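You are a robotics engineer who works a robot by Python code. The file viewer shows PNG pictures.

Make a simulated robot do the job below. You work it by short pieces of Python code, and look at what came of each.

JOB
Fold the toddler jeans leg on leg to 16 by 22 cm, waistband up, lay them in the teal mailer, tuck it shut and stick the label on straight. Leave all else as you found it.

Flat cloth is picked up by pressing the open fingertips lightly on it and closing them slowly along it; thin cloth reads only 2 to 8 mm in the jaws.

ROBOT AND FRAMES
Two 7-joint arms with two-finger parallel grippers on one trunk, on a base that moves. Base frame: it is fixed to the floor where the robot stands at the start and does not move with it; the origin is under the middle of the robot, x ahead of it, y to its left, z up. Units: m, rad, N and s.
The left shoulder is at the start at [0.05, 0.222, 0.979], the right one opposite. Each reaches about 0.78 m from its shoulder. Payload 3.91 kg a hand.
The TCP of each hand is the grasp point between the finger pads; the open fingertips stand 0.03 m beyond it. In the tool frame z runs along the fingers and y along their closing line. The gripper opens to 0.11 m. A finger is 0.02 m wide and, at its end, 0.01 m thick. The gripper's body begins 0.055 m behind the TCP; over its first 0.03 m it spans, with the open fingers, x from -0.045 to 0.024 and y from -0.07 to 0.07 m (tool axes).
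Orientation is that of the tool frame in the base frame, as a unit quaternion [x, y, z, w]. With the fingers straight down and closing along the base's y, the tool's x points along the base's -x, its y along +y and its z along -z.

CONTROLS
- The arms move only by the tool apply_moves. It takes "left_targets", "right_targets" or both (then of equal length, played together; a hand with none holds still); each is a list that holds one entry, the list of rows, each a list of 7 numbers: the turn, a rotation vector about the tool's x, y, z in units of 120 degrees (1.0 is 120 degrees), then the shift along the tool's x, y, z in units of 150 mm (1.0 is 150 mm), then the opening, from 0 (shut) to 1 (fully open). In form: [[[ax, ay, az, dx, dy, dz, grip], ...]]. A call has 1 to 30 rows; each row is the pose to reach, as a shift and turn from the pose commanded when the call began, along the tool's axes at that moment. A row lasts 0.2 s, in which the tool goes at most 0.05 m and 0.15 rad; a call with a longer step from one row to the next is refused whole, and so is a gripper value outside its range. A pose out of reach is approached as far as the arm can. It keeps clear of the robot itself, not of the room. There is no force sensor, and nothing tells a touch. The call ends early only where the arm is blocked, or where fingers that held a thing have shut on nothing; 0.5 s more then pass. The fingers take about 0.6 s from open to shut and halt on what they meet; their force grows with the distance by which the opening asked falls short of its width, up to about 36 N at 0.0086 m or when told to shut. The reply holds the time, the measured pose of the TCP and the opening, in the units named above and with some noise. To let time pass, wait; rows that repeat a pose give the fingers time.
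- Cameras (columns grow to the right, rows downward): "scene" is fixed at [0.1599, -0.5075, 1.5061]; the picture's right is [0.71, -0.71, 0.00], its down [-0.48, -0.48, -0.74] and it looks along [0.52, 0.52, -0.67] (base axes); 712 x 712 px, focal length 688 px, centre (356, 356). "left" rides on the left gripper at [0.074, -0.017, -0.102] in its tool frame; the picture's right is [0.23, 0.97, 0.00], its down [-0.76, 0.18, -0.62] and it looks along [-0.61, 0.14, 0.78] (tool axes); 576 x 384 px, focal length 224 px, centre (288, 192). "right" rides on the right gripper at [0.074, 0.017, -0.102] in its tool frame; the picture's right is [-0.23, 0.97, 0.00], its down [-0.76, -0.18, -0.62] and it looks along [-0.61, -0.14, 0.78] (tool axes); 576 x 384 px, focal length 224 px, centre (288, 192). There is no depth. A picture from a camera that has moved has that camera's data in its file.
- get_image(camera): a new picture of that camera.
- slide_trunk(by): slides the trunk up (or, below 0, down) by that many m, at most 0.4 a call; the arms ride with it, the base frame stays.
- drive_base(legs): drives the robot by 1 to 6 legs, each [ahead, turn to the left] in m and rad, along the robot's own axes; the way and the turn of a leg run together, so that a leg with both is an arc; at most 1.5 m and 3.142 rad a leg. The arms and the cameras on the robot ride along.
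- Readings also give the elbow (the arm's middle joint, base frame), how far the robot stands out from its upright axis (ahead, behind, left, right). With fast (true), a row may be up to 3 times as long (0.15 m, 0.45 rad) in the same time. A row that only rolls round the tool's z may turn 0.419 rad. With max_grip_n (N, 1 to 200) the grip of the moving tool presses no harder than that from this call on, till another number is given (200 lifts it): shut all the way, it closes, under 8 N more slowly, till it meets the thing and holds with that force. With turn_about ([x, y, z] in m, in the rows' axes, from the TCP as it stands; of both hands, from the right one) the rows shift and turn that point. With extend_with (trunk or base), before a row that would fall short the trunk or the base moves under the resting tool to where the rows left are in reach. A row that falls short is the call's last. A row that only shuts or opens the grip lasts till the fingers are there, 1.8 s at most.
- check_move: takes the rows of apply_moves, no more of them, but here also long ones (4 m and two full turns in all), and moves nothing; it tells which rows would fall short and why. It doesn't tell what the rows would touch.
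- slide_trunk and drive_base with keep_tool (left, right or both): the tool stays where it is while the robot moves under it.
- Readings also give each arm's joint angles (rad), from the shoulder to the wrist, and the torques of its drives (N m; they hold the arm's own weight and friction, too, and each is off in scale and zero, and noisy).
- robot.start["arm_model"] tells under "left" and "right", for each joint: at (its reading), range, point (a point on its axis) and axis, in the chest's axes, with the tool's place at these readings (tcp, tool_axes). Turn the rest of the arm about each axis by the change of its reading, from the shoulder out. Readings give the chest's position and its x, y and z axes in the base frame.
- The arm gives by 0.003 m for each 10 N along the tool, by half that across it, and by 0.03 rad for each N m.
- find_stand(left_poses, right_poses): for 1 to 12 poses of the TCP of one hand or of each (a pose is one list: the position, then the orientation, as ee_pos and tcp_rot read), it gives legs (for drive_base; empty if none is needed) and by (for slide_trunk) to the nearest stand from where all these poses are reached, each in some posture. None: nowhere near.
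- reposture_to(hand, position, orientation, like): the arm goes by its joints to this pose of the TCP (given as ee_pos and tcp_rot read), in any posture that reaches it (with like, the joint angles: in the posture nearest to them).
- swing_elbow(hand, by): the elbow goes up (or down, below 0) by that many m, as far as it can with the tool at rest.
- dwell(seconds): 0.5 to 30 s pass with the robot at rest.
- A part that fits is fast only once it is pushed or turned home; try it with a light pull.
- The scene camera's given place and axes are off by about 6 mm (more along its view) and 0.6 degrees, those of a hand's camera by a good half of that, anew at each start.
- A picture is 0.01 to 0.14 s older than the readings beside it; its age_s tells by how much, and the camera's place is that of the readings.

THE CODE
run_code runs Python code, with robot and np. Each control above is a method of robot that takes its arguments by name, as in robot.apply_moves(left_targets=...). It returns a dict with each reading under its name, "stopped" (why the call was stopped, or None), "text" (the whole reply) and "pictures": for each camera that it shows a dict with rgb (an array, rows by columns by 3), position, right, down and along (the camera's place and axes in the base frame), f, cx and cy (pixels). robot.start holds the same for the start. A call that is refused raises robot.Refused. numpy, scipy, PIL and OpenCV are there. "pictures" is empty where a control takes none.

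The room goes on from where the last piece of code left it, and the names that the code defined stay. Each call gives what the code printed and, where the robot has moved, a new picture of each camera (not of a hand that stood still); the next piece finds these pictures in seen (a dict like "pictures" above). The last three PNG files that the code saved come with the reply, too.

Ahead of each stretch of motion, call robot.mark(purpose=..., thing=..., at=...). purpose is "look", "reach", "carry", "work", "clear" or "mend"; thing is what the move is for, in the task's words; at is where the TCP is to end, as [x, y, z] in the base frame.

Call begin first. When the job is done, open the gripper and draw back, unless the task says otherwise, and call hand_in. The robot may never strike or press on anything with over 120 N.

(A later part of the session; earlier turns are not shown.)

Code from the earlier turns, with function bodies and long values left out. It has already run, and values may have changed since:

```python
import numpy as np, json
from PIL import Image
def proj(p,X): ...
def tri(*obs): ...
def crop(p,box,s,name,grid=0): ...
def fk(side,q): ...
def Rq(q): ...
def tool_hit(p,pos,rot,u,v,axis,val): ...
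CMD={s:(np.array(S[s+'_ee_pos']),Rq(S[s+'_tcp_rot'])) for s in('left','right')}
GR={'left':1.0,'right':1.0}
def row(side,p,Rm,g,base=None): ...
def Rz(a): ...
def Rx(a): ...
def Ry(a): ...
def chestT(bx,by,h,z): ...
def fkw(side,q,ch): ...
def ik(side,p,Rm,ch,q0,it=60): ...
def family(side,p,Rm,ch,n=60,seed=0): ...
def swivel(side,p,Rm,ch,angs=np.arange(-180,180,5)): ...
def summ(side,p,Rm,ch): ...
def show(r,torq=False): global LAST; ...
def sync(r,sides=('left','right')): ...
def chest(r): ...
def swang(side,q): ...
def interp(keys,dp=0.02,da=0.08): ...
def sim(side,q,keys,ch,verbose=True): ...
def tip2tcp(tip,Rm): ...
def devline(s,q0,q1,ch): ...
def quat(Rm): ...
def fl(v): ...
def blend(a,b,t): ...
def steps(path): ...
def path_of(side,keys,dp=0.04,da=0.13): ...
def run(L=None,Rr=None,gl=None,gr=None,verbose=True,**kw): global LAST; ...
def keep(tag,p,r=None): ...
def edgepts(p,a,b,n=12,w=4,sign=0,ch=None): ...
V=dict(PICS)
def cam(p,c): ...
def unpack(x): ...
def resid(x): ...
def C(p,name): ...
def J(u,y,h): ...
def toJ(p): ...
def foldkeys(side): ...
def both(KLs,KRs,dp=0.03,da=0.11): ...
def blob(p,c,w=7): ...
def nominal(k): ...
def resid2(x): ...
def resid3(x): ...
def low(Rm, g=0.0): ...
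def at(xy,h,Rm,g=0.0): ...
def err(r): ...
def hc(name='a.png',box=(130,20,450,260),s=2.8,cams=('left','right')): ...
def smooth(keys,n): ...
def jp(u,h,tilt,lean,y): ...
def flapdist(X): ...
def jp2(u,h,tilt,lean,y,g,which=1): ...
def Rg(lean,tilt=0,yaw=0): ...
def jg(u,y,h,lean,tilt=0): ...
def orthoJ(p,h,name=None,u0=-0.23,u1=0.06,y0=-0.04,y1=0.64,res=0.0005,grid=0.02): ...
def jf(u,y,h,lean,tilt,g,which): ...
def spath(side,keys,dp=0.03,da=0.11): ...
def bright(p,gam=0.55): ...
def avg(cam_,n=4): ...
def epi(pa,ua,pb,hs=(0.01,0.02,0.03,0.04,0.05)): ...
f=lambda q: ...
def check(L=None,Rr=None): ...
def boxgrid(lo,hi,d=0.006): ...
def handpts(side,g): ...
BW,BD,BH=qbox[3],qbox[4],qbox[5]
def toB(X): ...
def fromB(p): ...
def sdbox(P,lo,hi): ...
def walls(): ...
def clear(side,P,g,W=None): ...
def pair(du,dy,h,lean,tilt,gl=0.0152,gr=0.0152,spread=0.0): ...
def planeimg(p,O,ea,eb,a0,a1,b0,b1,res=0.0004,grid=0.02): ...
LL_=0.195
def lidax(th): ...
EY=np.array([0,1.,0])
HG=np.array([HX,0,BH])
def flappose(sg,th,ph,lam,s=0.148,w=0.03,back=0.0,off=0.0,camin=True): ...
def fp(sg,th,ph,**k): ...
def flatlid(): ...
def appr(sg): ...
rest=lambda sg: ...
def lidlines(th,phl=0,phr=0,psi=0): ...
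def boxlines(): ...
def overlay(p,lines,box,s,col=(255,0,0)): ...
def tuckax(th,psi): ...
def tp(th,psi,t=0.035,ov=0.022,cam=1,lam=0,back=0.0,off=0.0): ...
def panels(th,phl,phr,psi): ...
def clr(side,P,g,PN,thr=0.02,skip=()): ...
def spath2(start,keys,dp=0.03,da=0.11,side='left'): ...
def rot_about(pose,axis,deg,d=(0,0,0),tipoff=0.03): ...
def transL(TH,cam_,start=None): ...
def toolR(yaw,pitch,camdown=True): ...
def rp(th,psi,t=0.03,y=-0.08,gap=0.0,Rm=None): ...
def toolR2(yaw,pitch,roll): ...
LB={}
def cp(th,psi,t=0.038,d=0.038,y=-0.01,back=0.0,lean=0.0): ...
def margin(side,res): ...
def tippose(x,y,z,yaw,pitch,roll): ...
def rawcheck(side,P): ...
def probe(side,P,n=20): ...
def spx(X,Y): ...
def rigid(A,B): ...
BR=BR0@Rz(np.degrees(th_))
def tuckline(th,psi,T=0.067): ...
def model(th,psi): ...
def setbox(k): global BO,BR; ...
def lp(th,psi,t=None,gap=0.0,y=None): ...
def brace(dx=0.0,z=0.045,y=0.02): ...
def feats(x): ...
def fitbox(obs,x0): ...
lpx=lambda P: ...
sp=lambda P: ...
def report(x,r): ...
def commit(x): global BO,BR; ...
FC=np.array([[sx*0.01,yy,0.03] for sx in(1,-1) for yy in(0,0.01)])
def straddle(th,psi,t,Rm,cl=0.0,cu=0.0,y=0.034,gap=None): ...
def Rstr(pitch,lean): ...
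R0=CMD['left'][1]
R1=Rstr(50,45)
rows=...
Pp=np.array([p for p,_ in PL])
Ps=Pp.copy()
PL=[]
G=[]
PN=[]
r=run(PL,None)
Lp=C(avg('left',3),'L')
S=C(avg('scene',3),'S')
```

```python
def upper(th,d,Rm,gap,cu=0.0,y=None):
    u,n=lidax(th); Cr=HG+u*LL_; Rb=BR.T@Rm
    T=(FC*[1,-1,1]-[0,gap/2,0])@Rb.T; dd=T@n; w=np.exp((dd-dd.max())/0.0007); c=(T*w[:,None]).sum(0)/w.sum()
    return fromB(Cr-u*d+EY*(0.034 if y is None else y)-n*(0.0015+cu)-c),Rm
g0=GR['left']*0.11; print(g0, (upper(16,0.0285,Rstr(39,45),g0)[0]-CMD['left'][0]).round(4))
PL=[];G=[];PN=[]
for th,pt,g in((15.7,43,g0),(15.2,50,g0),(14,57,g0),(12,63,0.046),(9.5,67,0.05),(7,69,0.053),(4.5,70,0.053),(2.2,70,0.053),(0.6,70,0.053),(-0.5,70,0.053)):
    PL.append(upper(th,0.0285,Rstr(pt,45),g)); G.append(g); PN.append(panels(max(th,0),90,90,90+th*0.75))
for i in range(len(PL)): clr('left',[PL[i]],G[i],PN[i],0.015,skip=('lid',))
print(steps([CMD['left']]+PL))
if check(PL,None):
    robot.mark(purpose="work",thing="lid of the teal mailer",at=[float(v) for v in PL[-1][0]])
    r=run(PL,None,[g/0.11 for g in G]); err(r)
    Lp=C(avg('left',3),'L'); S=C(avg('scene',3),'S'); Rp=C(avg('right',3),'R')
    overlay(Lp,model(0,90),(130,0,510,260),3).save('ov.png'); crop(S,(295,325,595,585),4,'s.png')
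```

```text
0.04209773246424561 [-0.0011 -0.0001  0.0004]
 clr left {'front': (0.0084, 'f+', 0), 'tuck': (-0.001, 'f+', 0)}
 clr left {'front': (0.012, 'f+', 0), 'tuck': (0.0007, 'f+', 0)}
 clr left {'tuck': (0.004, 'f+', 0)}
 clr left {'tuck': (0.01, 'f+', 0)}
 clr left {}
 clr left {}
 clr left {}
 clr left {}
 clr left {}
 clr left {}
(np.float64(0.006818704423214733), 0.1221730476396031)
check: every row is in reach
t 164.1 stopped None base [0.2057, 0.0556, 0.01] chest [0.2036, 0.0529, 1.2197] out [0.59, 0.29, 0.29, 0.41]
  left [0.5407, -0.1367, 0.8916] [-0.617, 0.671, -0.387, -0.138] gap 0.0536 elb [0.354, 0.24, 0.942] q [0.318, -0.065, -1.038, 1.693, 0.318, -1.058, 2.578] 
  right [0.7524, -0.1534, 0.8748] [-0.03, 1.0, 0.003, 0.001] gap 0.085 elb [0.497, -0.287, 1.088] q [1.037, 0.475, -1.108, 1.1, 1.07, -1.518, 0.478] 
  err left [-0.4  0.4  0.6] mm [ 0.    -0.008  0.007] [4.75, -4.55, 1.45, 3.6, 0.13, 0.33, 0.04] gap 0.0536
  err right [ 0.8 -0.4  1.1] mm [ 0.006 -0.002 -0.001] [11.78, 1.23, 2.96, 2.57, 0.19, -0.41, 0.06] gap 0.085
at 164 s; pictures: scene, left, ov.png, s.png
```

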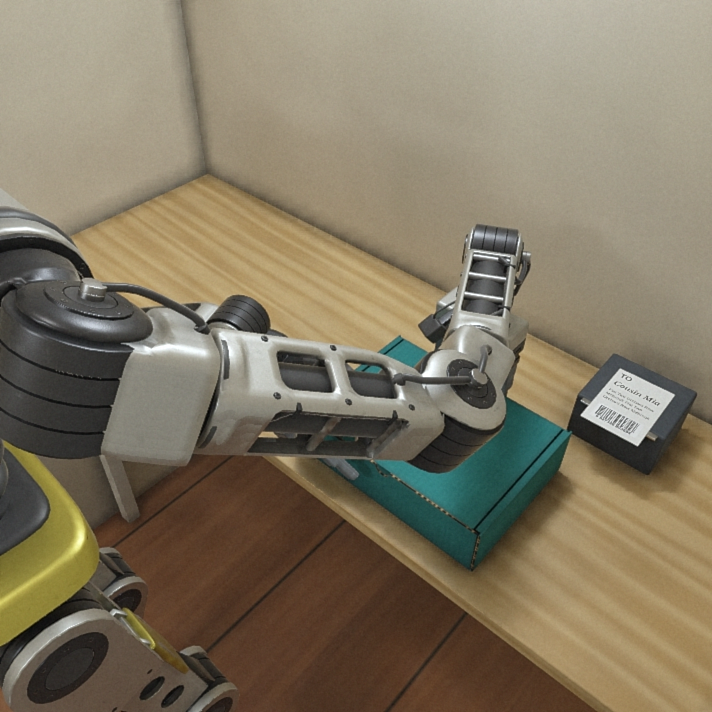

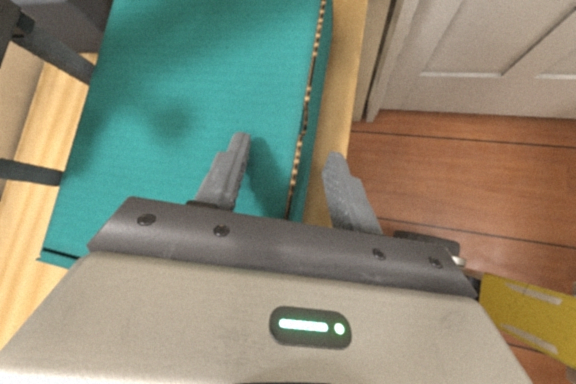

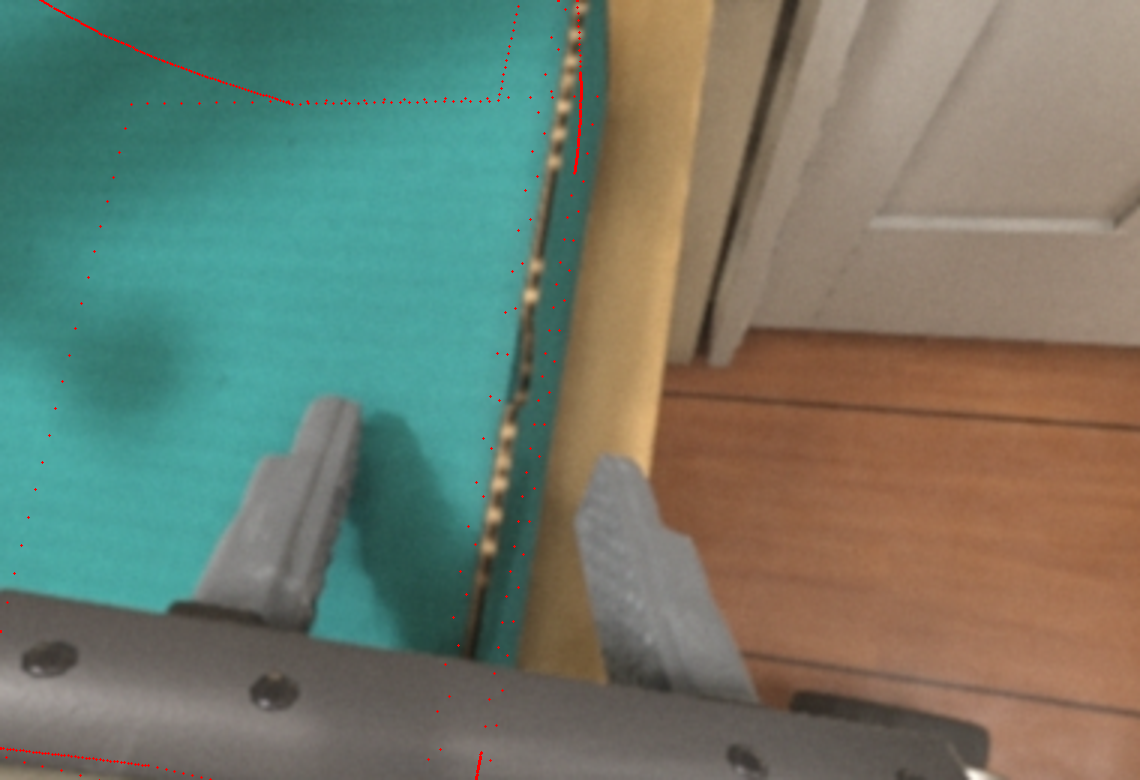

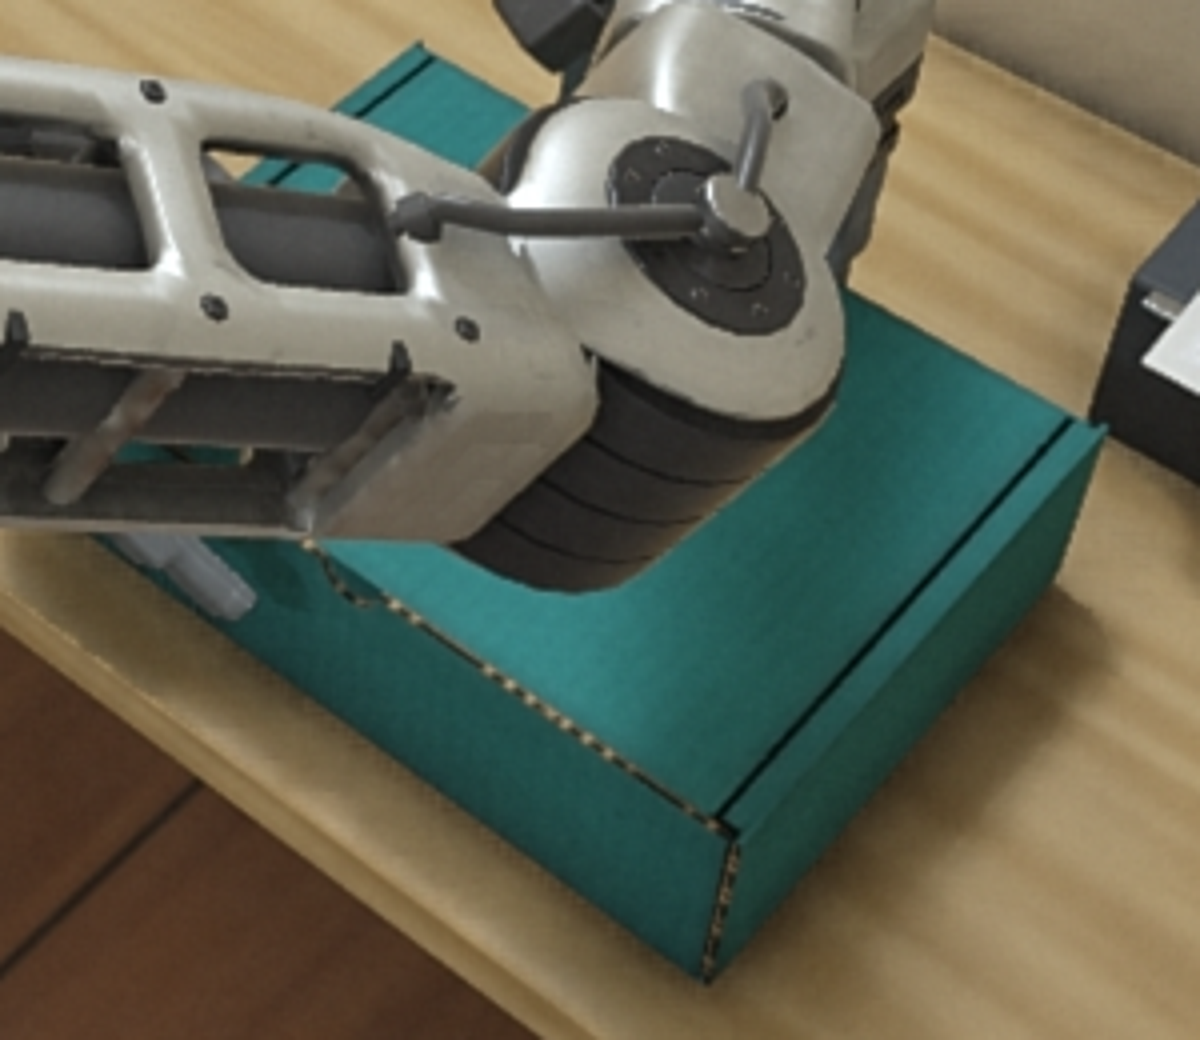

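```python
p,Rm=CMD['left']
r=run([(p+[0,0,-0.003],Rm),(p+[0,0,-0.005],Rm)],None); err(r)
S=C(avg('scene',3),'S'); Lp=C(avg('left',3),'L'); crop(S,(360,440,510,585),7,'s.png'); V['Si']=S
```

```text
t 164.6 stopped None base [0.2057, 0.0556, 0.01] chest [0.2035, 0.0529, 1.2197] out [0.59, 0.29, 0.29, 0.41]
  left [0.5409, -0.1366, 0.8886] [-0.616, 0.671, -0.388, -0.139] gap 0.0536 elb [0.353, 0.241, 0.941] q [0.314, -0.063, -1.038, 1.686, 0.319, -1.045, 2.573] 
  right [0.7524, -0.1534, 0.8748] [-0.03, 1.0, 0.003, 0.001] gap 0.085 elb [0.497, -0.286, 1.088] q [1.037, 0.475, -1.108, 1.1, 1.07, -1.518, 0.476] 
  err left [-0.2  0.5  2.6] mm [-0.003 -0.008  0.005] [4.37, -3.14, 1.23, 2.84, -0.05, -0.07, 0.12] gap 0.0536
  err right [ 0.8 -0.4  1.1] mm [ 0.006 -0.002 -0.001] [11.65, 1.17, 3.07, 2.45, 0.25, -0.33, -0.02] gap 0.085
at 165 s; pictures: scene, s.png
```

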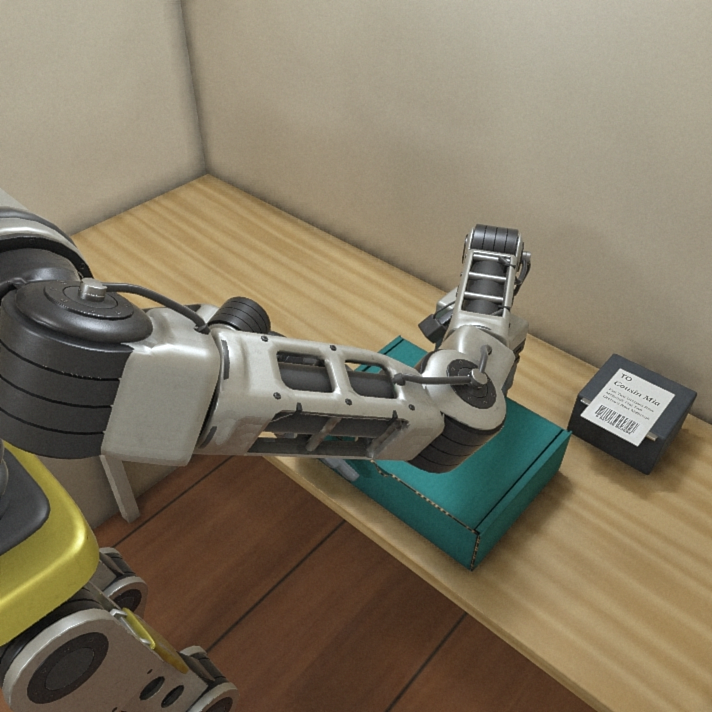

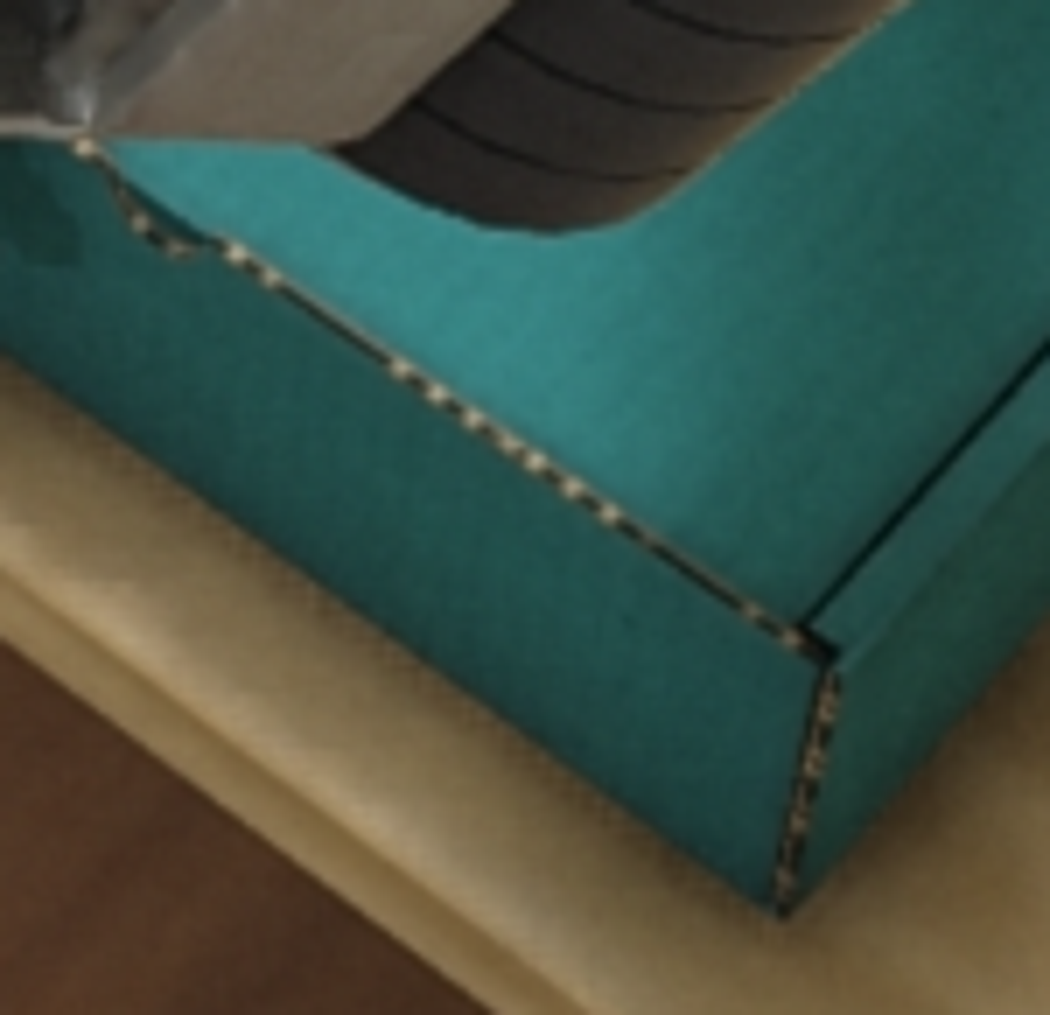

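```python
commit([-0.0022,0.0005,0,0,0])
LYAW=np.radians(3.7); LR=Rz(np.degrees(LYAW)); LO=(LB['fl']+LB['fr'])/2; LO[2]=0.8752
print('label front centre',LO.round(4),toB(LO).round(4))
def Rlab(yaw,pitch,frame=None):   # closing line upright, camera to the right
    F=LR if frame is None else frame
    return F@Ry(pitch)@Rz(yaw)@np.c_[[0,-1,0],[0,0,-1],[1,0,0]]
def labpose(dx,dy,dz,yaw=12,pitch=0):
    Rm=Rlab(yaw,pitch); return LO+LR@[dx,dy,dz]-Rm[:,2]*0.03,Rm
def shut():
    P={'box':(np.zeros(3),np.eye(3),[-BD/2,-BW/2,0],[BD/2+0.003,BW/2,BH+0.002]),'table':(np.zeros(3),np.eye(3),[-0.15,-1,-0.03],[0.3,1,0])}
    O=toB(LO); A=BR.T@LR
    P['label']=(O,A,[0,-0.038,-0.0005],[0.114,0.038,0.0005]); P['disp']=(O,A,[0.031,-0.059,-0.076],[0.141,0.059,0]); P['bar']=(O,A,[0.0245,-0.051,-0.006],[0.032,0.051,0])
    return P
print(np.linalg.det(Rlab(12,0)))
qR0=np.array(r['right_joint angles']); ch=chest(r)
p,Rm=CMD['right']; up=(p+BR@[0.004,-0.005,0.05],Rm)
pre=labpose(-0.02,-0.008,0.0); hi=labpose(-0.035,-0.02,0.04,12,14)
m=blend(up,hi,0.5); m=(m[0]+[0,0,0.03],m[1])
KR=[up,m,hi,pre]; PR=spath('right',KR,0.032,0.125); G=list(np.interp(np.arange(len(PR)),[0,2,10],[0.085,0.085,0.026])); print(len(PR))
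clr('right',PR,G,shut(),0.04)
grasp=labpose(0.018,-0.005,0); clr('right',[grasp],0.026,shut(),0.04)
def placepose(dx=0,dy=0,dz=0,pitch=9):   # far edge of the label on the lid
    F=BR@Ry(pitch); far=fromB([0.0572+dx,dy,BH+0.001+dz]); Rm=Rlab(12,pitch,BR)
    return far+F@[-0.1143+0.018,-0.005,0]-Rm[:,2]*0.03,Rm
q,res=sim('right',qR0,[CMD['right']]+KR+[grasp,labpose(-0.02,-0.005,0.05,12,0),placepose(dz=0.04),placepose()],ch); print(margin('right',res))
clr('right',[placepose()],0.0,shut(),0.04)
print(rawcheck('right',PR[::1]+[grasp,labpose(-0.02,-0.005,0.05,12,0),placepose(dz=0.04),placepose()]))
```

```text
label front centre [ 0.7861 -0.3409  0.8752] [ 0.1317 -0.17    0.0765]
0.9999999999999998
24
 clr right {'box': (0.0007, 'f+', 0), 'table': (0.0245, 'body', 23), 'label': (0.0218, 'f+', 23)}
 clr right {'box': (0.013, 'body', 0), 'table': (0.0245, 'body', 0), 'label': (0.0125, 'f+', 0), 'disp': (0.0109, 'f+', 0), 'bar': (0.0083, 'f+', 0)}
    [ 0.756 -0.158  0.924] q [ 1.11  0.5  -1.08  1.16  1.1  -1.62  0.5 ] sw 66 elb [ 0.502 -0.295  1.108] ely -0.295 -0.288 
    [ 0.74  -0.264  0.953] q [ 0.96  1.06 -1.23  1.83  0.58 -1.09  0.13] sw 80 elb [ 0.394 -0.418  1.134] ely -0.418 -0.300 
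    [ 0.724 -0.371  0.922] q [-0.06  0.75  0.09  1.47 -1.24  0.43  0.41] sw 29 elb [ 0.265 -0.373  1.003] ely -0.450 -0.373 
    [ 0.738 -0.358  0.875] q [ 0.11  0.38  0.33  1.13 -1.03  0.74 -0.29] sw -4 elb [ 0.306 -0.284  0.949] ely -0.358 -0.284 
    [ 0.776 -0.353  0.875] q [ 0.25  0.37  0.29  0.97 -1.04  0.74 -0.34] sw -4 elb [ 0.345 -0.281  0.958] ely -0.284 -0.281 
    [ 0.738 -0.355  0.925] q [ 0.04  0.46  0.28  1.35 -1.08  0.61 -0.08] sw 5 elb [ 0.286 -0.305  0.956] ely -0.305 -0.284 
    [ 0.579 -0.194  0.934] q [-0.6   0.82 -0.17  2.19 -1.19 -0.3   0.24] sw 46 elb [ 0.157 -0.385  1.039] ely -0.385 -0.304 
    [ 0.579 -0.194  0.894] q [-0.59  0.61 -0.12  2.05 -1.71 -0.13  0.62] sw 33 elb [ 0.138 -0.339  1.005] ely -0.376 -0.339 
[0.55 0.77 1.31 0.32 1.15 0.38 2.11]
 clr right {'box': (0.0013, 'f+', 0)}
every row is in reach
at 165 s; pictures: scene
```

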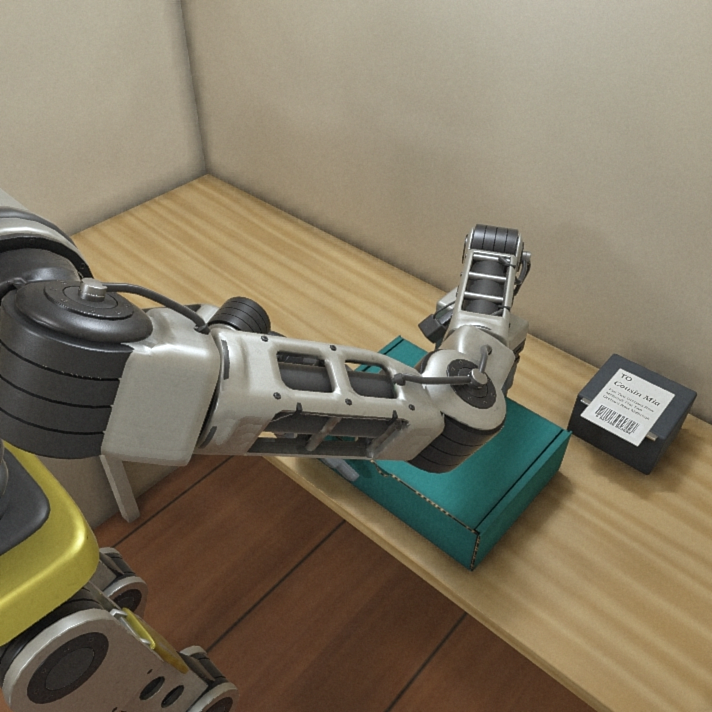

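```python
qL0=np.array(r['left_joint angles'])
def presspose(x_,y_,h,yaw=-62,pitch=50):
    Rm=toolR(yaw,pitch,camdown=False); Rb=BR.T@Rm
    low=Rb@np.array([-0.01,0,0.03])       # lower end edge of the fingertips
    return fromB(np.array([x_,y_,BH+h])-low),Rm
for yaw,pitch in((-62,50),(-70,45),(-55,58)):
    wait=presspose(0.0,0.085,0.055,yaw,pitch); p,Rm=CMD['left']
    K=[(p+[0,0,0.03],Rm),wait]+[presspose(a,b,0,yaw,pitch) for a,b in((0.047,0),(0.047,-0.03),(-0.047,-0.03),(-0.047,0.03))]
    print(yaw,pitch); q,res=sim('left',qL0,[CMD['left']]+K,ch); print(margin('left',res),rawcheck('left',K))
```

```text
-62 50
    [ 0.541 -0.137  0.916] q [ 0.34 -0.08 -1.03  1.74  0.34 -1.14  2.59] sw 44 elb [0.361 0.235 0.945] ely 0.235 0.239 
    [ 0.634 -0.084  0.958] q [ 0.45 -0.21 -0.71  1.66  0.31 -1.45  2.95] sw 21 elb [0.391 0.201 0.967] ely 0.201 0.234 
    [ 0.686 -0.166  0.903] q [ 0.67 -0.38 -0.79  1.03  0.36 -1.06  2.96] sw 31 elb [0.433 0.154 1.017] ely 0.154 0.197 
    [ 0.687 -0.196  0.903] q [ 0.78 -0.38 -0.92  0.9   0.54 -0.94  2.96] sw 42 elb [0.452 0.152 1.037] ely 0.152 0.153 ERR 0.016
    [ 0.594 -0.202  0.903] q [ 0.39 -0.38 -0.87  1.33  0.2  -1.12  2.96] sw 29 elb [0.368 0.152 0.975] ely 0.152 0.153 ERR 0.023
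    [ 0.59  -0.142  0.903] q [ 0.28 -0.33 -0.8   1.53  0.11 -1.27  2.96] sw 23 elb [0.343 0.166 0.958] ely 0.152 0.166 ERR 0.017
[1.43 0.02 1.53 0.77 2.32 0.56 0.02] left hand would fall short: row 3, 4, 5, 6 (row 3: the arm would meet the robot's body; short by 0.022 m and 0.0 rad; another posture of the arm reaches the last pose; with extend_with the robot looks for a place from which the rows are in reach)
-70 45
    [ 0.541 -0.137  0.916] q [ 0.34 -0.08 -1.03  1.74  0.34 -1.14  2.59] sw 44 elb [0.361 0.235 0.945] ely 0.235 0.239 
    [ 0.634 -0.081  0.957] q [ 0.46 -0.14 -0.7   1.66  0.49 -1.35  2.81] sw 24 elb [0.396 0.224 0.964] ely 0.224 0.235 
    [ 0.686 -0.163  0.902] q [ 0.63 -0.36 -0.71  1.04  0.49 -1.01  2.7 ] sw 27 elb [0.427 0.161 1.008] ely 0.161 0.219 
    [ 0.688 -0.193  0.902] q [ 0.79 -0.37 -0.93  0.87  0.65 -0.87  2.83] sw 43 elb [0.454 0.155 1.037] ely 0.155 0.159 
    [ 0.594 -0.199  0.902] q [ 0.47 -0.34 -0.94  1.3   0.32 -1.06  2.98] sw 37 elb [0.388 0.163 0.98 ] ely 0.159 0.170 
    [ 0.59  -0.139  0.902] q [ 0.41 -0.17 -0.91  1.55  0.38 -1.14  2.95] sw 37 elb [0.378 0.212 0.957] ely 0.170 0.212 
[1.48 0.03 1.53 0.77 2.21 0.66 0.02] left hand would fall short: row 3, 4, 5, 6 (row 3: the arm would meet the robot's body; short by 0.003 m and 0.0 rad; another posture of the arm reaches the last pose; with extend_with the robot looks for a place from which the rows are in reach)
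-55 58
    [ 0.541 -0.137  0.916] q [ 0.34 -0.08 -1.03  1.74  0.34 -1.14  2.59] sw 44 elb [0.361 0.235 0.945] ely 0.235 0.239 
    [ 0.635 -0.088  0.959] q [ 0.43 -0.37 -0.64  1.59  0.1  -1.59  2.96] sw 11 elb [0.382 0.159 0.978] ely 0.159 0.233 ERR 0.005
    [ 0.687 -0.17   0.904] q [ 0.72 -0.37 -0.79  1.    0.42 -1.13  2.96] sw 32 elb [0.443 0.158 1.024] ely 0.158 0.159 ERR 0.034
    [ 0.689 -0.2    0.904] q [ 0.83 -0.37 -0.92  0.87  0.62 -1.    2.96] sw 43 elb [0.461 0.157 1.045] ely 0.157 0.158 ERR 0.049
    [ 0.595 -0.206  0.904] q [ 0.41 -0.37 -0.85  1.34  0.23 -1.19  2.96] sw 29 elb [0.373 0.157 0.975] ely 0.157 0.157 ERR 0.057
    [ 0.591 -0.146  0.904] q [ 0.29 -0.37 -0.77  1.51  0.06 -1.36  2.96] sw 19 elb [0.343 0.157 0.962] ely 0.157 0.157 ERR 0.053
[1.44 0.04 1.53 0.77 2.24 0.42 0.04] left hand would fall short: row 2, 3, 4, 5, 6 (row 2: the arm would meet the robot's body; short by 0.03 m and 0.192 rad; another posture of the arm reaches the last pose; with extend_with the robot looks for a place from which the rows are in reach)
at 165 s; pictures: scene
```

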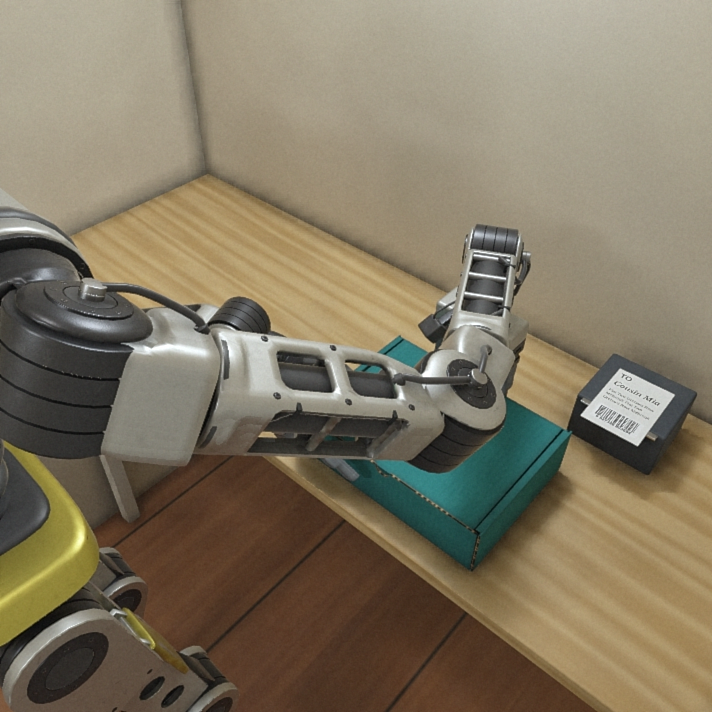

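```python
def presspose(x_,y_,h,yaw=-80,pitch=38,roll=0,gap=0.0):
    Rm=toolR(yaw,pitch,camdown=False)@Rz(roll); Rb=BR.T@Rm
    T=np.array([[sx*0.01,sy*(gap/2+yy),0.03] for sx in(1,-1) for sy in(1,-1) for yy in(0,0.01)])@Rb.T; d=-T[:,2]; w=np.exp((d-d.max())/0.0007); low=(T*w[:,None]).sum(0)/w.sum()
    return fromB(np.array([x_,y_,BH+h])-low),Rm
for yaw,pitch in((-80,38),(-88,40),(-75,32)):
    wait=presspose(0.0,0.085,0.055,yaw,pitch); p,Rm=CMD['left']
    K=[(p+[0,0,0.03],Rm),wait]+[presspose(a,b,0,yaw,pitch) for a,b in((0.047,0),(0.047,-0.025),(-0.047,-0.025),(-0.047,0.025))]
    print(yaw,pitch); q,res=sim('left',qL0,[CMD['left']]+K,ch); print(margin('left',res),rawcheck('left',K)[:160])
```

```text
-80 38
    [ 0.541 -0.137  0.916] q [ 0.34 -0.08 -1.03  1.74  0.34 -1.14  2.59] sw 44 elb [0.361 0.235 0.945] ely 0.235 0.239 
    [ 0.636 -0.077  0.955] q [ 0.49 -0.05 -0.69  1.62  0.77 -1.23  2.6 ] sw 28 elb [0.404 0.25  0.965] ely 0.237 0.250 
    [ 0.688 -0.159  0.9  ] q [ 0.66 -0.3  -0.7   0.98  0.8  -0.95  2.37] sw 29 elb [0.437 0.177 1.008] ely 0.177 0.244 
    [ 0.689 -0.184  0.9  ] q [ 0.71 -0.38 -0.7   0.85  0.8  -0.89  2.36] sw 29 elb [0.442 0.156 1.023] ely 0.156 0.171 
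    [ 0.595 -0.189  0.9  ] q [ 0.43 -0.29 -0.85  1.31  0.56 -0.98  2.62] sw 33 elb [0.381 0.178 0.97 ] ely 0.160 0.178 
    [ 0.592 -0.14   0.9  ] q [ 0.37 -0.15 -0.82  1.5   0.61 -1.05  2.61] sw 33 elb [0.371 0.217 0.953] ely 0.185 0.217 
[1.48 0.03 1.53 0.77 2.06 0.77 0.38] left hand would fall short: row 4 (row 4: the arm would meet the robot's body; short by 0.006 m and 0.0 rad; another posture of the arm reaches the last pose; w
-88 40
    [ 0.541 -0.137  0.916] q [ 0.34 -0.08 -1.03  1.74  0.34 -1.14  2.59] sw 44 elb [0.361 0.235 0.945] ely 0.235 0.239 
    [ 0.638 -0.077  0.955] q [ 0.57 -0.05 -0.69  1.53  0.89 -1.3   2.47] sw 29 elb [0.424 0.249 0.978] ely 0.237 0.249 
    [ 0.69 -0.16  0.9 ] q [ 0.76 -0.33 -0.69  0.84  0.93 -1.02  2.19] sw 30 elb [0.455 0.17  1.029] ely 0.170 0.244 
    [ 0.692 -0.185  0.9  ] q [ 0.85 -0.38 -0.78  0.67  1.05 -0.92  2.18] sw 37 elb [0.466 0.154 1.052] ely 0.154 0.163 
    [ 0.598 -0.19   0.9  ] q [ 0.59 -0.24 -0.95  1.22  0.8  -0.99  2.55] sw 42 elb [0.42  0.19  0.989] ely 0.160 0.190 
    [ 0.595 -0.14   0.9  ] q [ 0.53 -0.09 -0.93  1.42  0.83 -1.05  2.56] sw 43 elb [0.412 0.233 0.972] ely 0.197 0.233 
[1.48 0.02 1.53 0.64 1.81 0.71 0.41] left hand would fall short: row 4 (row 4: the arm would meet the robot's body; short by 0.024 m and 0.0 rad; another posture of the arm reaches the last pose; w
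-75 32
    [ 0.541 -0.137  0.916] q [ 0.34 -0.08 -1.03  1.74  0.34 -1.14  2.59] sw 44 elb [0.361 0.235 0.945] ely 0.235 0.239 
    [ 0.633 -0.075  0.953] q [ 0.4  -0.02 -0.68  1.68  0.73 -1.1   2.62] sw 28 elb [0.381 0.258 0.952] ely 0.238 0.258 
    [ 0.685 -0.157  0.898] q [ 0.57 -0.26 -0.71  1.07  0.79 -0.82  2.41] sw 29 elb [0.419 0.187 0.989] ely 0.187 0.252 
    [ 0.687 -0.182  0.898] q [ 0.61 -0.34 -0.71  0.96  0.79 -0.77  2.4 ] sw 29 elb [0.424 0.167 1.002] ely 0.167 0.181 
    [ 0.593 -0.187  0.898] q [ 0.33 -0.27 -0.84  1.37  0.51 -0.85  2.64] sw 31 elb [0.357 0.183 0.957] ely 0.170 0.183 
    [ 0.59  -0.137  0.898] q [ 0.28 -0.13 -0.81  1.55  0.57 -0.92  2.62] sw 32 elb [0.347 0.223 0.942] ely 0.191 0.223 
[1.43 0.07 1.53 0.77 2.07 0.87 0.36] every row is in reach
at 165 s; pictures: scene
```

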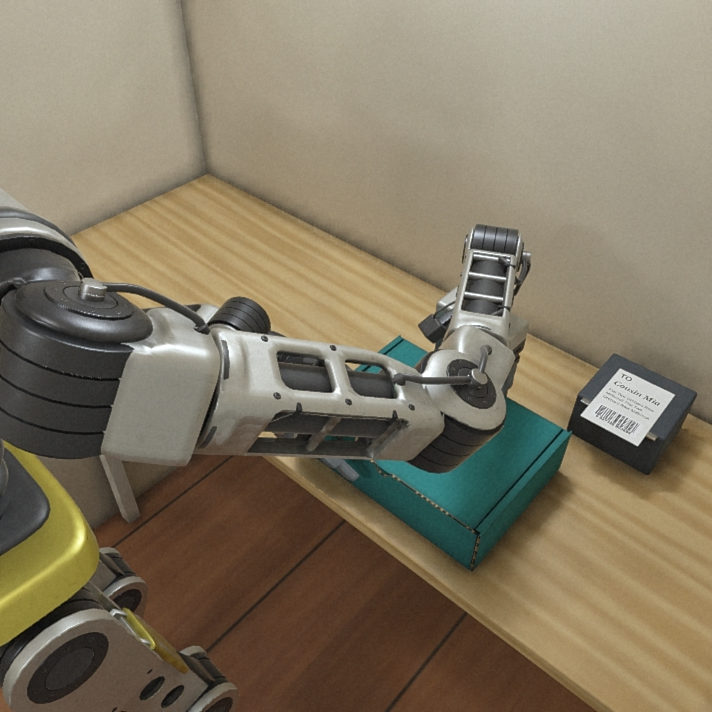

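```python
p,Rm=CMD['right']; b0=(p+BR@[0.004,0,0.006],Rm); up=(p+BR@[0.007,-0.005,0.05],Rm)
pre=labpose(-0.016,-0.008,0.0); hi=labpose(-0.035,-0.02,0.04,12,14)
m=blend(up,hi,0.5); m=(m[0]+[0,0,0.03],m[1])
PR=spath('right',[b0,up,m,hi,pre],0.032,0.13); GRr=list(np.interp(np.arange(len(PR)),[0,3,11],[0.085,0.085,0.026]))
p,Rm=CMD['left']; wait=presspose(0.0,0.085,0.06,-77,33)
PL=[CMD['left']]*3+spath('left',[(p+[0,0,0.022],Rm),(p+BR@[0.012,0.018,0.05],blend(CMD['left'],wait,0.4)[1]),wait],0.018,0.08)
PL=PL+[PL[-1]]*(len(PR)-len(PL)); GLf=list(np.interp(np.arange(len(PL)),[0,6,11],[GR['left']*0.11,GR['left']*0.11,0.0]))
clr('right',PR[1:],GRr[1:],shut(),0.03); clr('left',PL[4:],GLf[4:],shut(),0.03)
HP=lambda s,k,g: k[0]+np.vstack(list(handpts(s,g).values()))[::7]@k[1].T
print(len(PR),'hand-hand',min(np.linalg.norm(HP('left',a,ga)[:,None]-HP('right',b,gb)[None],axis=2).min() for a,b,ga,gb in zip(PL,PR,GLf,GRr)))
if check(PL,PR):
    robot.mark(purpose="reach",thing="label",at=[float(v) for v in labpose(0.018,-0.005,0)[0]])
    r=run(PL,PR,[g/0.11 for g in GLf],[g/0.11 for g in GRr]); err(r)
    Lp=C(avg('left',4),'L'); S=C(avg('scene',4),'S'); Rp=C(avg('right',4),'R'); V['Sj'],V['Lj'],V['Rj']=S,Lp,Rp
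    lab=[LO+np.array([[0,.0381,0],[.1143,.0381,0.001],[.1143,-.0381,0.001],[0,-.0381,0],[0,.0381,0]])@LR.T]
    overlay(Rp,lab+boxlines(),(160,0,420,220),4).save('ov.png'); crop(S,(295,325,712,600),3,'s.png')
```

```text
clr right {'box': (0.0058, 'f+', 0), 'table': (0.0245, 'body', 23), 'label': (0.0187, 'f+', 23)}
 clr left {'box': (0.0179, 'f+', 0)}
25 hand-hand 0.09381122411221718
check: every row is in reach
t 170.3 stopped None base [0.2057, 0.0556, 0.01] chest [0.2039, 0.0527, 1.2194] out [0.56, 0.29, 0.29, 0.54]
  left [0.634, -0.0747, 0.9583] [0.704, -0.526, 0.383, 0.283] gap 0.0 elb [0.386, 0.254, 0.954] q [0.415, -0.037, -0.667, 1.679, 0.745, -1.15, 2.601] 
  right [0.7412, -0.3581, 0.8752] [0.564, -0.427, 0.427, -0.563] gap 0.026 elb [0.3, -0.313, 0.962] q [0.089, 0.497, 0.141, 1.121, -0.744, 0.641, -0.414] 
  err left [-0.3  0.3  0.1] mm [ 0.003 -0.004  0.005] [8.58, -5.06, 2.07, 5.2, 0.35, 0.62, 0.02] gap 0.0
  err right [-0.6 -0.   0. ] mm [-0.001  0.001 -0.   ] [7.97, 7.19, 2.56, 5.05, 0.59, 0.46, 0.02] gap 0.026
at 170 s; pictures: scene, right, left, ov.png, s.png
```

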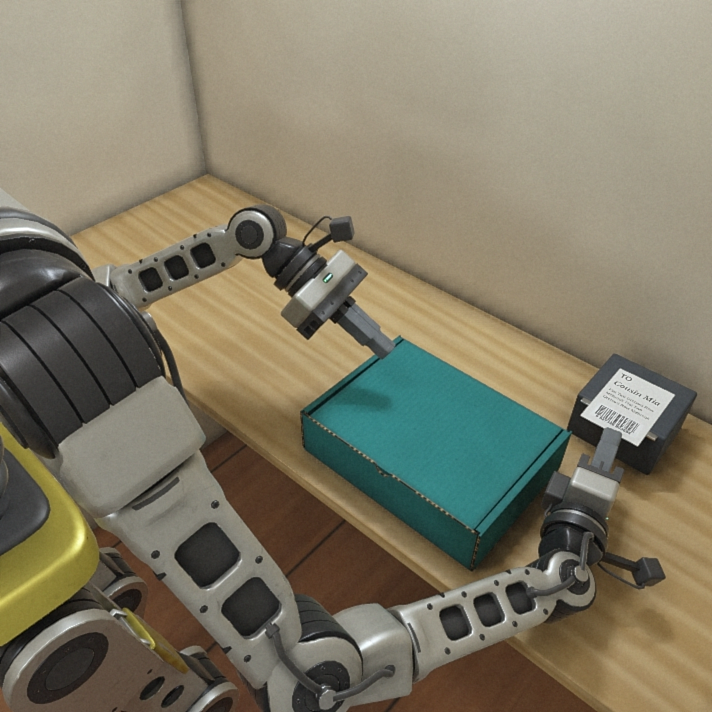

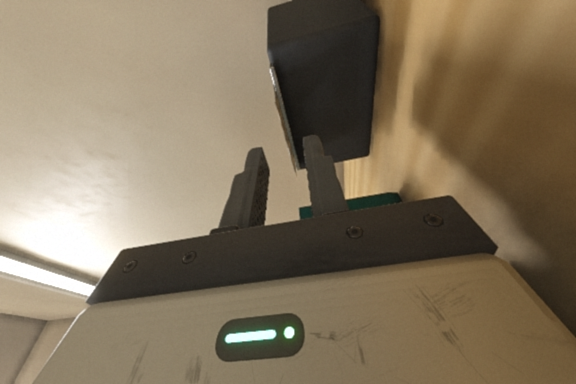

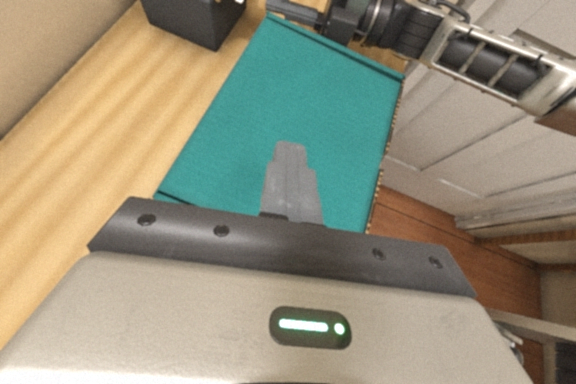

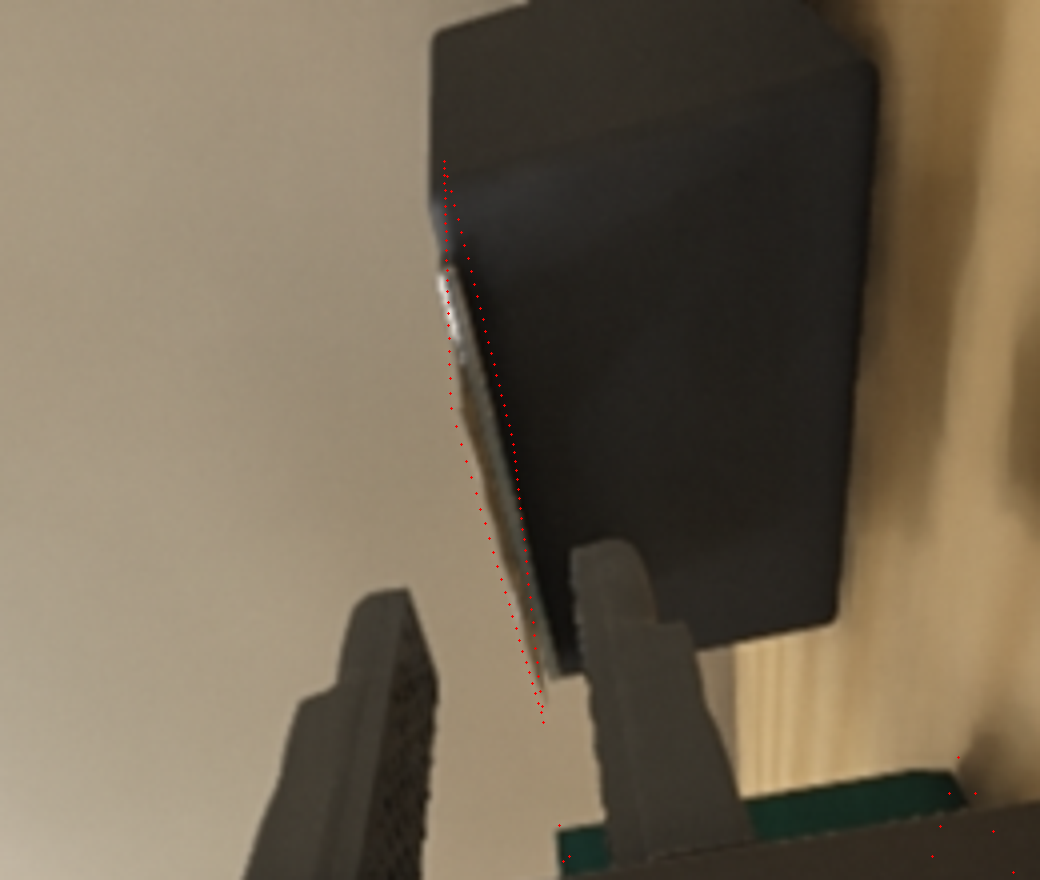

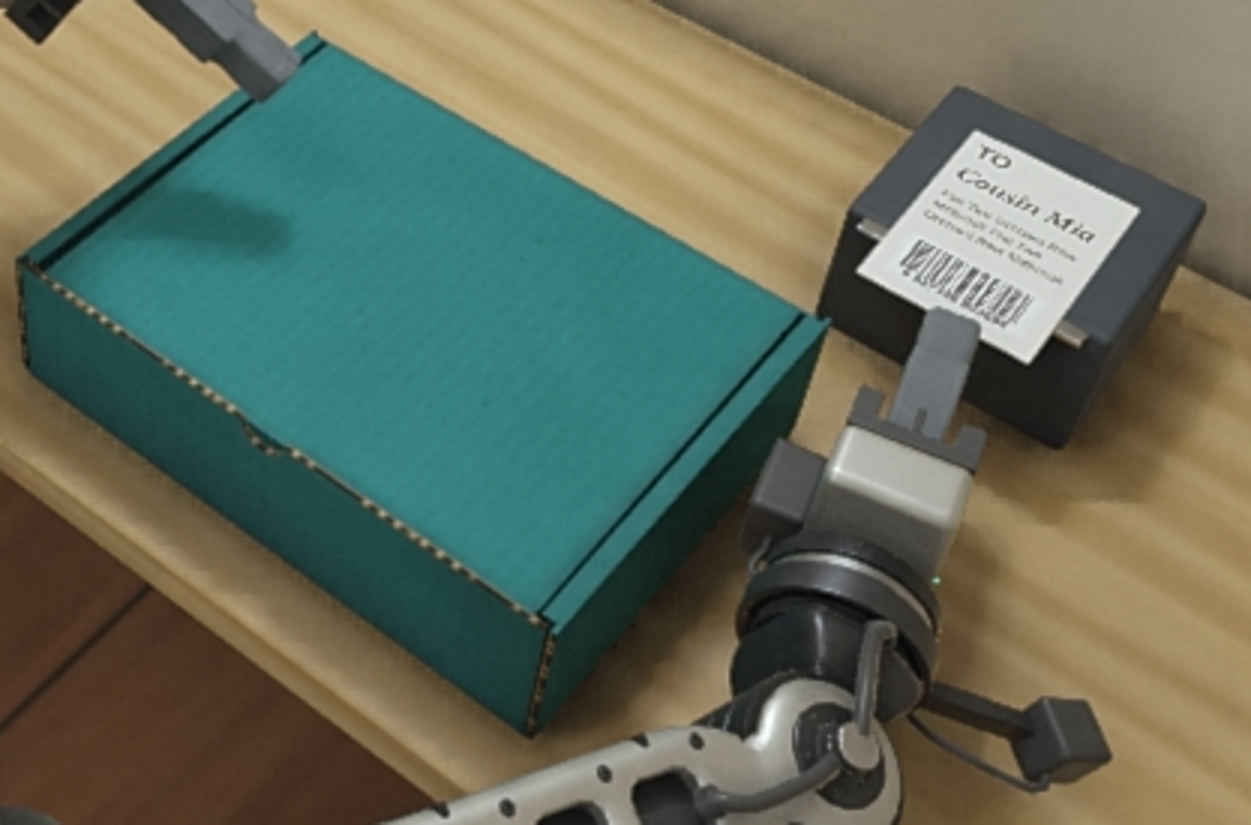

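```python
Rp=C(avg('right',8),'R'); V['Rj']=Rp
im=Image.fromarray(np.clip(Rp['rgb'].astype(float)*1.6,0,255).astype(np.uint8)); q=dict(Rp); q['rgb']=np.array(im)
crop(q,(255,55,325,185),9,'ov.png',10)
```

```text
at 170 s; pictures: ov.png
```

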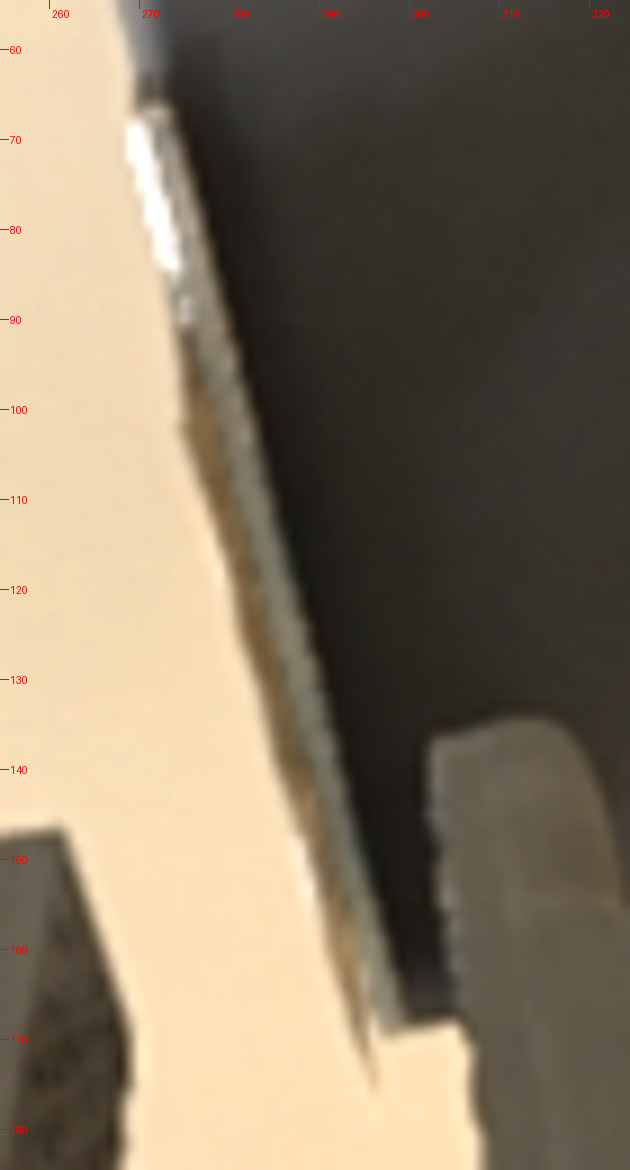

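```python
for nm,s_,r_ in(('fr',(637.9,447.0),(275.0,102.6)),('fl',(580.0,415.3),(296.9,176.1)),('barR',(656.4,439),(271.3,67)),('barL',(581.4,400),(298.5,169.8))):
    X,e=tri((V['Se'],*s_),(Rp,*r_)); print(nm,X.round(4),((X-LO)@LR).round(4),np.round(e,4))
pm,Rmm=np.array(r['right_ee_pos']),Rq(r['right_tcp_rot'])
for sy in(1,-1): print(proj(Rp,CMD['right'][0]+CMD['right'][1]@np.array([0.01,sy*0.013,0.03])).round(1))
X,e=tri((V['Rb'],234.1,18.3),(Rp,275.0,102.6)); print(((X-LO)@LR).round(4),e)
X,e=tri((V['Rb'],260.1,91.9),(Rp,296.9,176.1)); print(((X-LO)@LR).round(4),e)
```

```text
fr [ 0.7881 -0.3796  0.874 ] [-0.0005 -0.0387 -0.0012] [0.0008 0.0008]
fl [ 0.7868 -0.3029  0.8732] [ 0.0032  0.0379 -0.002 ] [0.0014 0.0014]
barR [ 0.8164 -0.3887  0.8735] [ 0.0272 -0.0496 -0.0017] [0.0014 0.0014]
barL [ 0.8089 -0.2888  0.8737] [ 0.0261  0.0506 -0.0015] [0.0009 0.0009]
[300.5 137.1]
[262.4 145.3]
[ 0.0003 -0.0374 -0.0013] [2.189717466949767e-05, 2.1897174669687524e-05]
[ 0.0015  0.0372 -0.001 ] [0.00205370494463638, 0.002053704944636119]
at 170 s; pictures: none, as the robot has not moved
```

```python
DZ=-0.0008
PR=[labpose(dx,dy,DZ) for dx,dy in((-0.006,-0.007),(0.008,-0.0055),(0.016,-0.005),(0.0175,-0.005),(0.0175,-0.005),(0.0175,-0.005))]
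G=[0.022,0.018,0.016,0.012,0,0]
r=run(None,PR,None,[g/0.11 for g in G]); err(r)
S=C(avg('scene',4),'S'); Rp=C(avg('right',4),'R'); V['Sk'],V['Rk']=S,Rp
crop(S,(555,340,712,500),6,'s.png'); q=dict(Rp); q['rgb']=np.clip(Rp['rgb']*1.6,0,255).astype(np.uint8); crop(q,(220,20,360,220),5,'ov.png')
```

```text
t 171.8 stopped None base [0.2057, 0.0556, 0.01] chest [0.2037, 0.0528, 1.2194] out [0.6, 0.29, 0.29, 0.54]
  left [0.6338, -0.0747, 0.9583] [0.704, -0.526, 0.383, 0.283] gap 0.0 elb [0.386, 0.254, 0.954] q [0.415, -0.037, -0.667, 1.679, 0.745, -1.15, 2.601] 
  right [0.775, -0.3529, 0.875] [-0.563, 0.425, -0.428, 0.565] gap 0.0002 elb [0.338, -0.306, 0.967] q [0.232, 0.473, 0.099, 0.972, -0.757, 0.665, -0.45] 
  err left [-0.5  0.3  0.1] mm [ 0.003 -0.004  0.005] [8.9, -4.33, 2.11, 5.34, 0.27, 0.72, 0.11] gap 0.0
  err right [-0.   0.   0.6] mm [-0.    -0.005  0.002] [7.98, 7.02, 1.89, 5.35, 0.35, 0.12, 0.1] gap 0.0002
at 172 s; pictures: scene, right, s.png, ov.png
```

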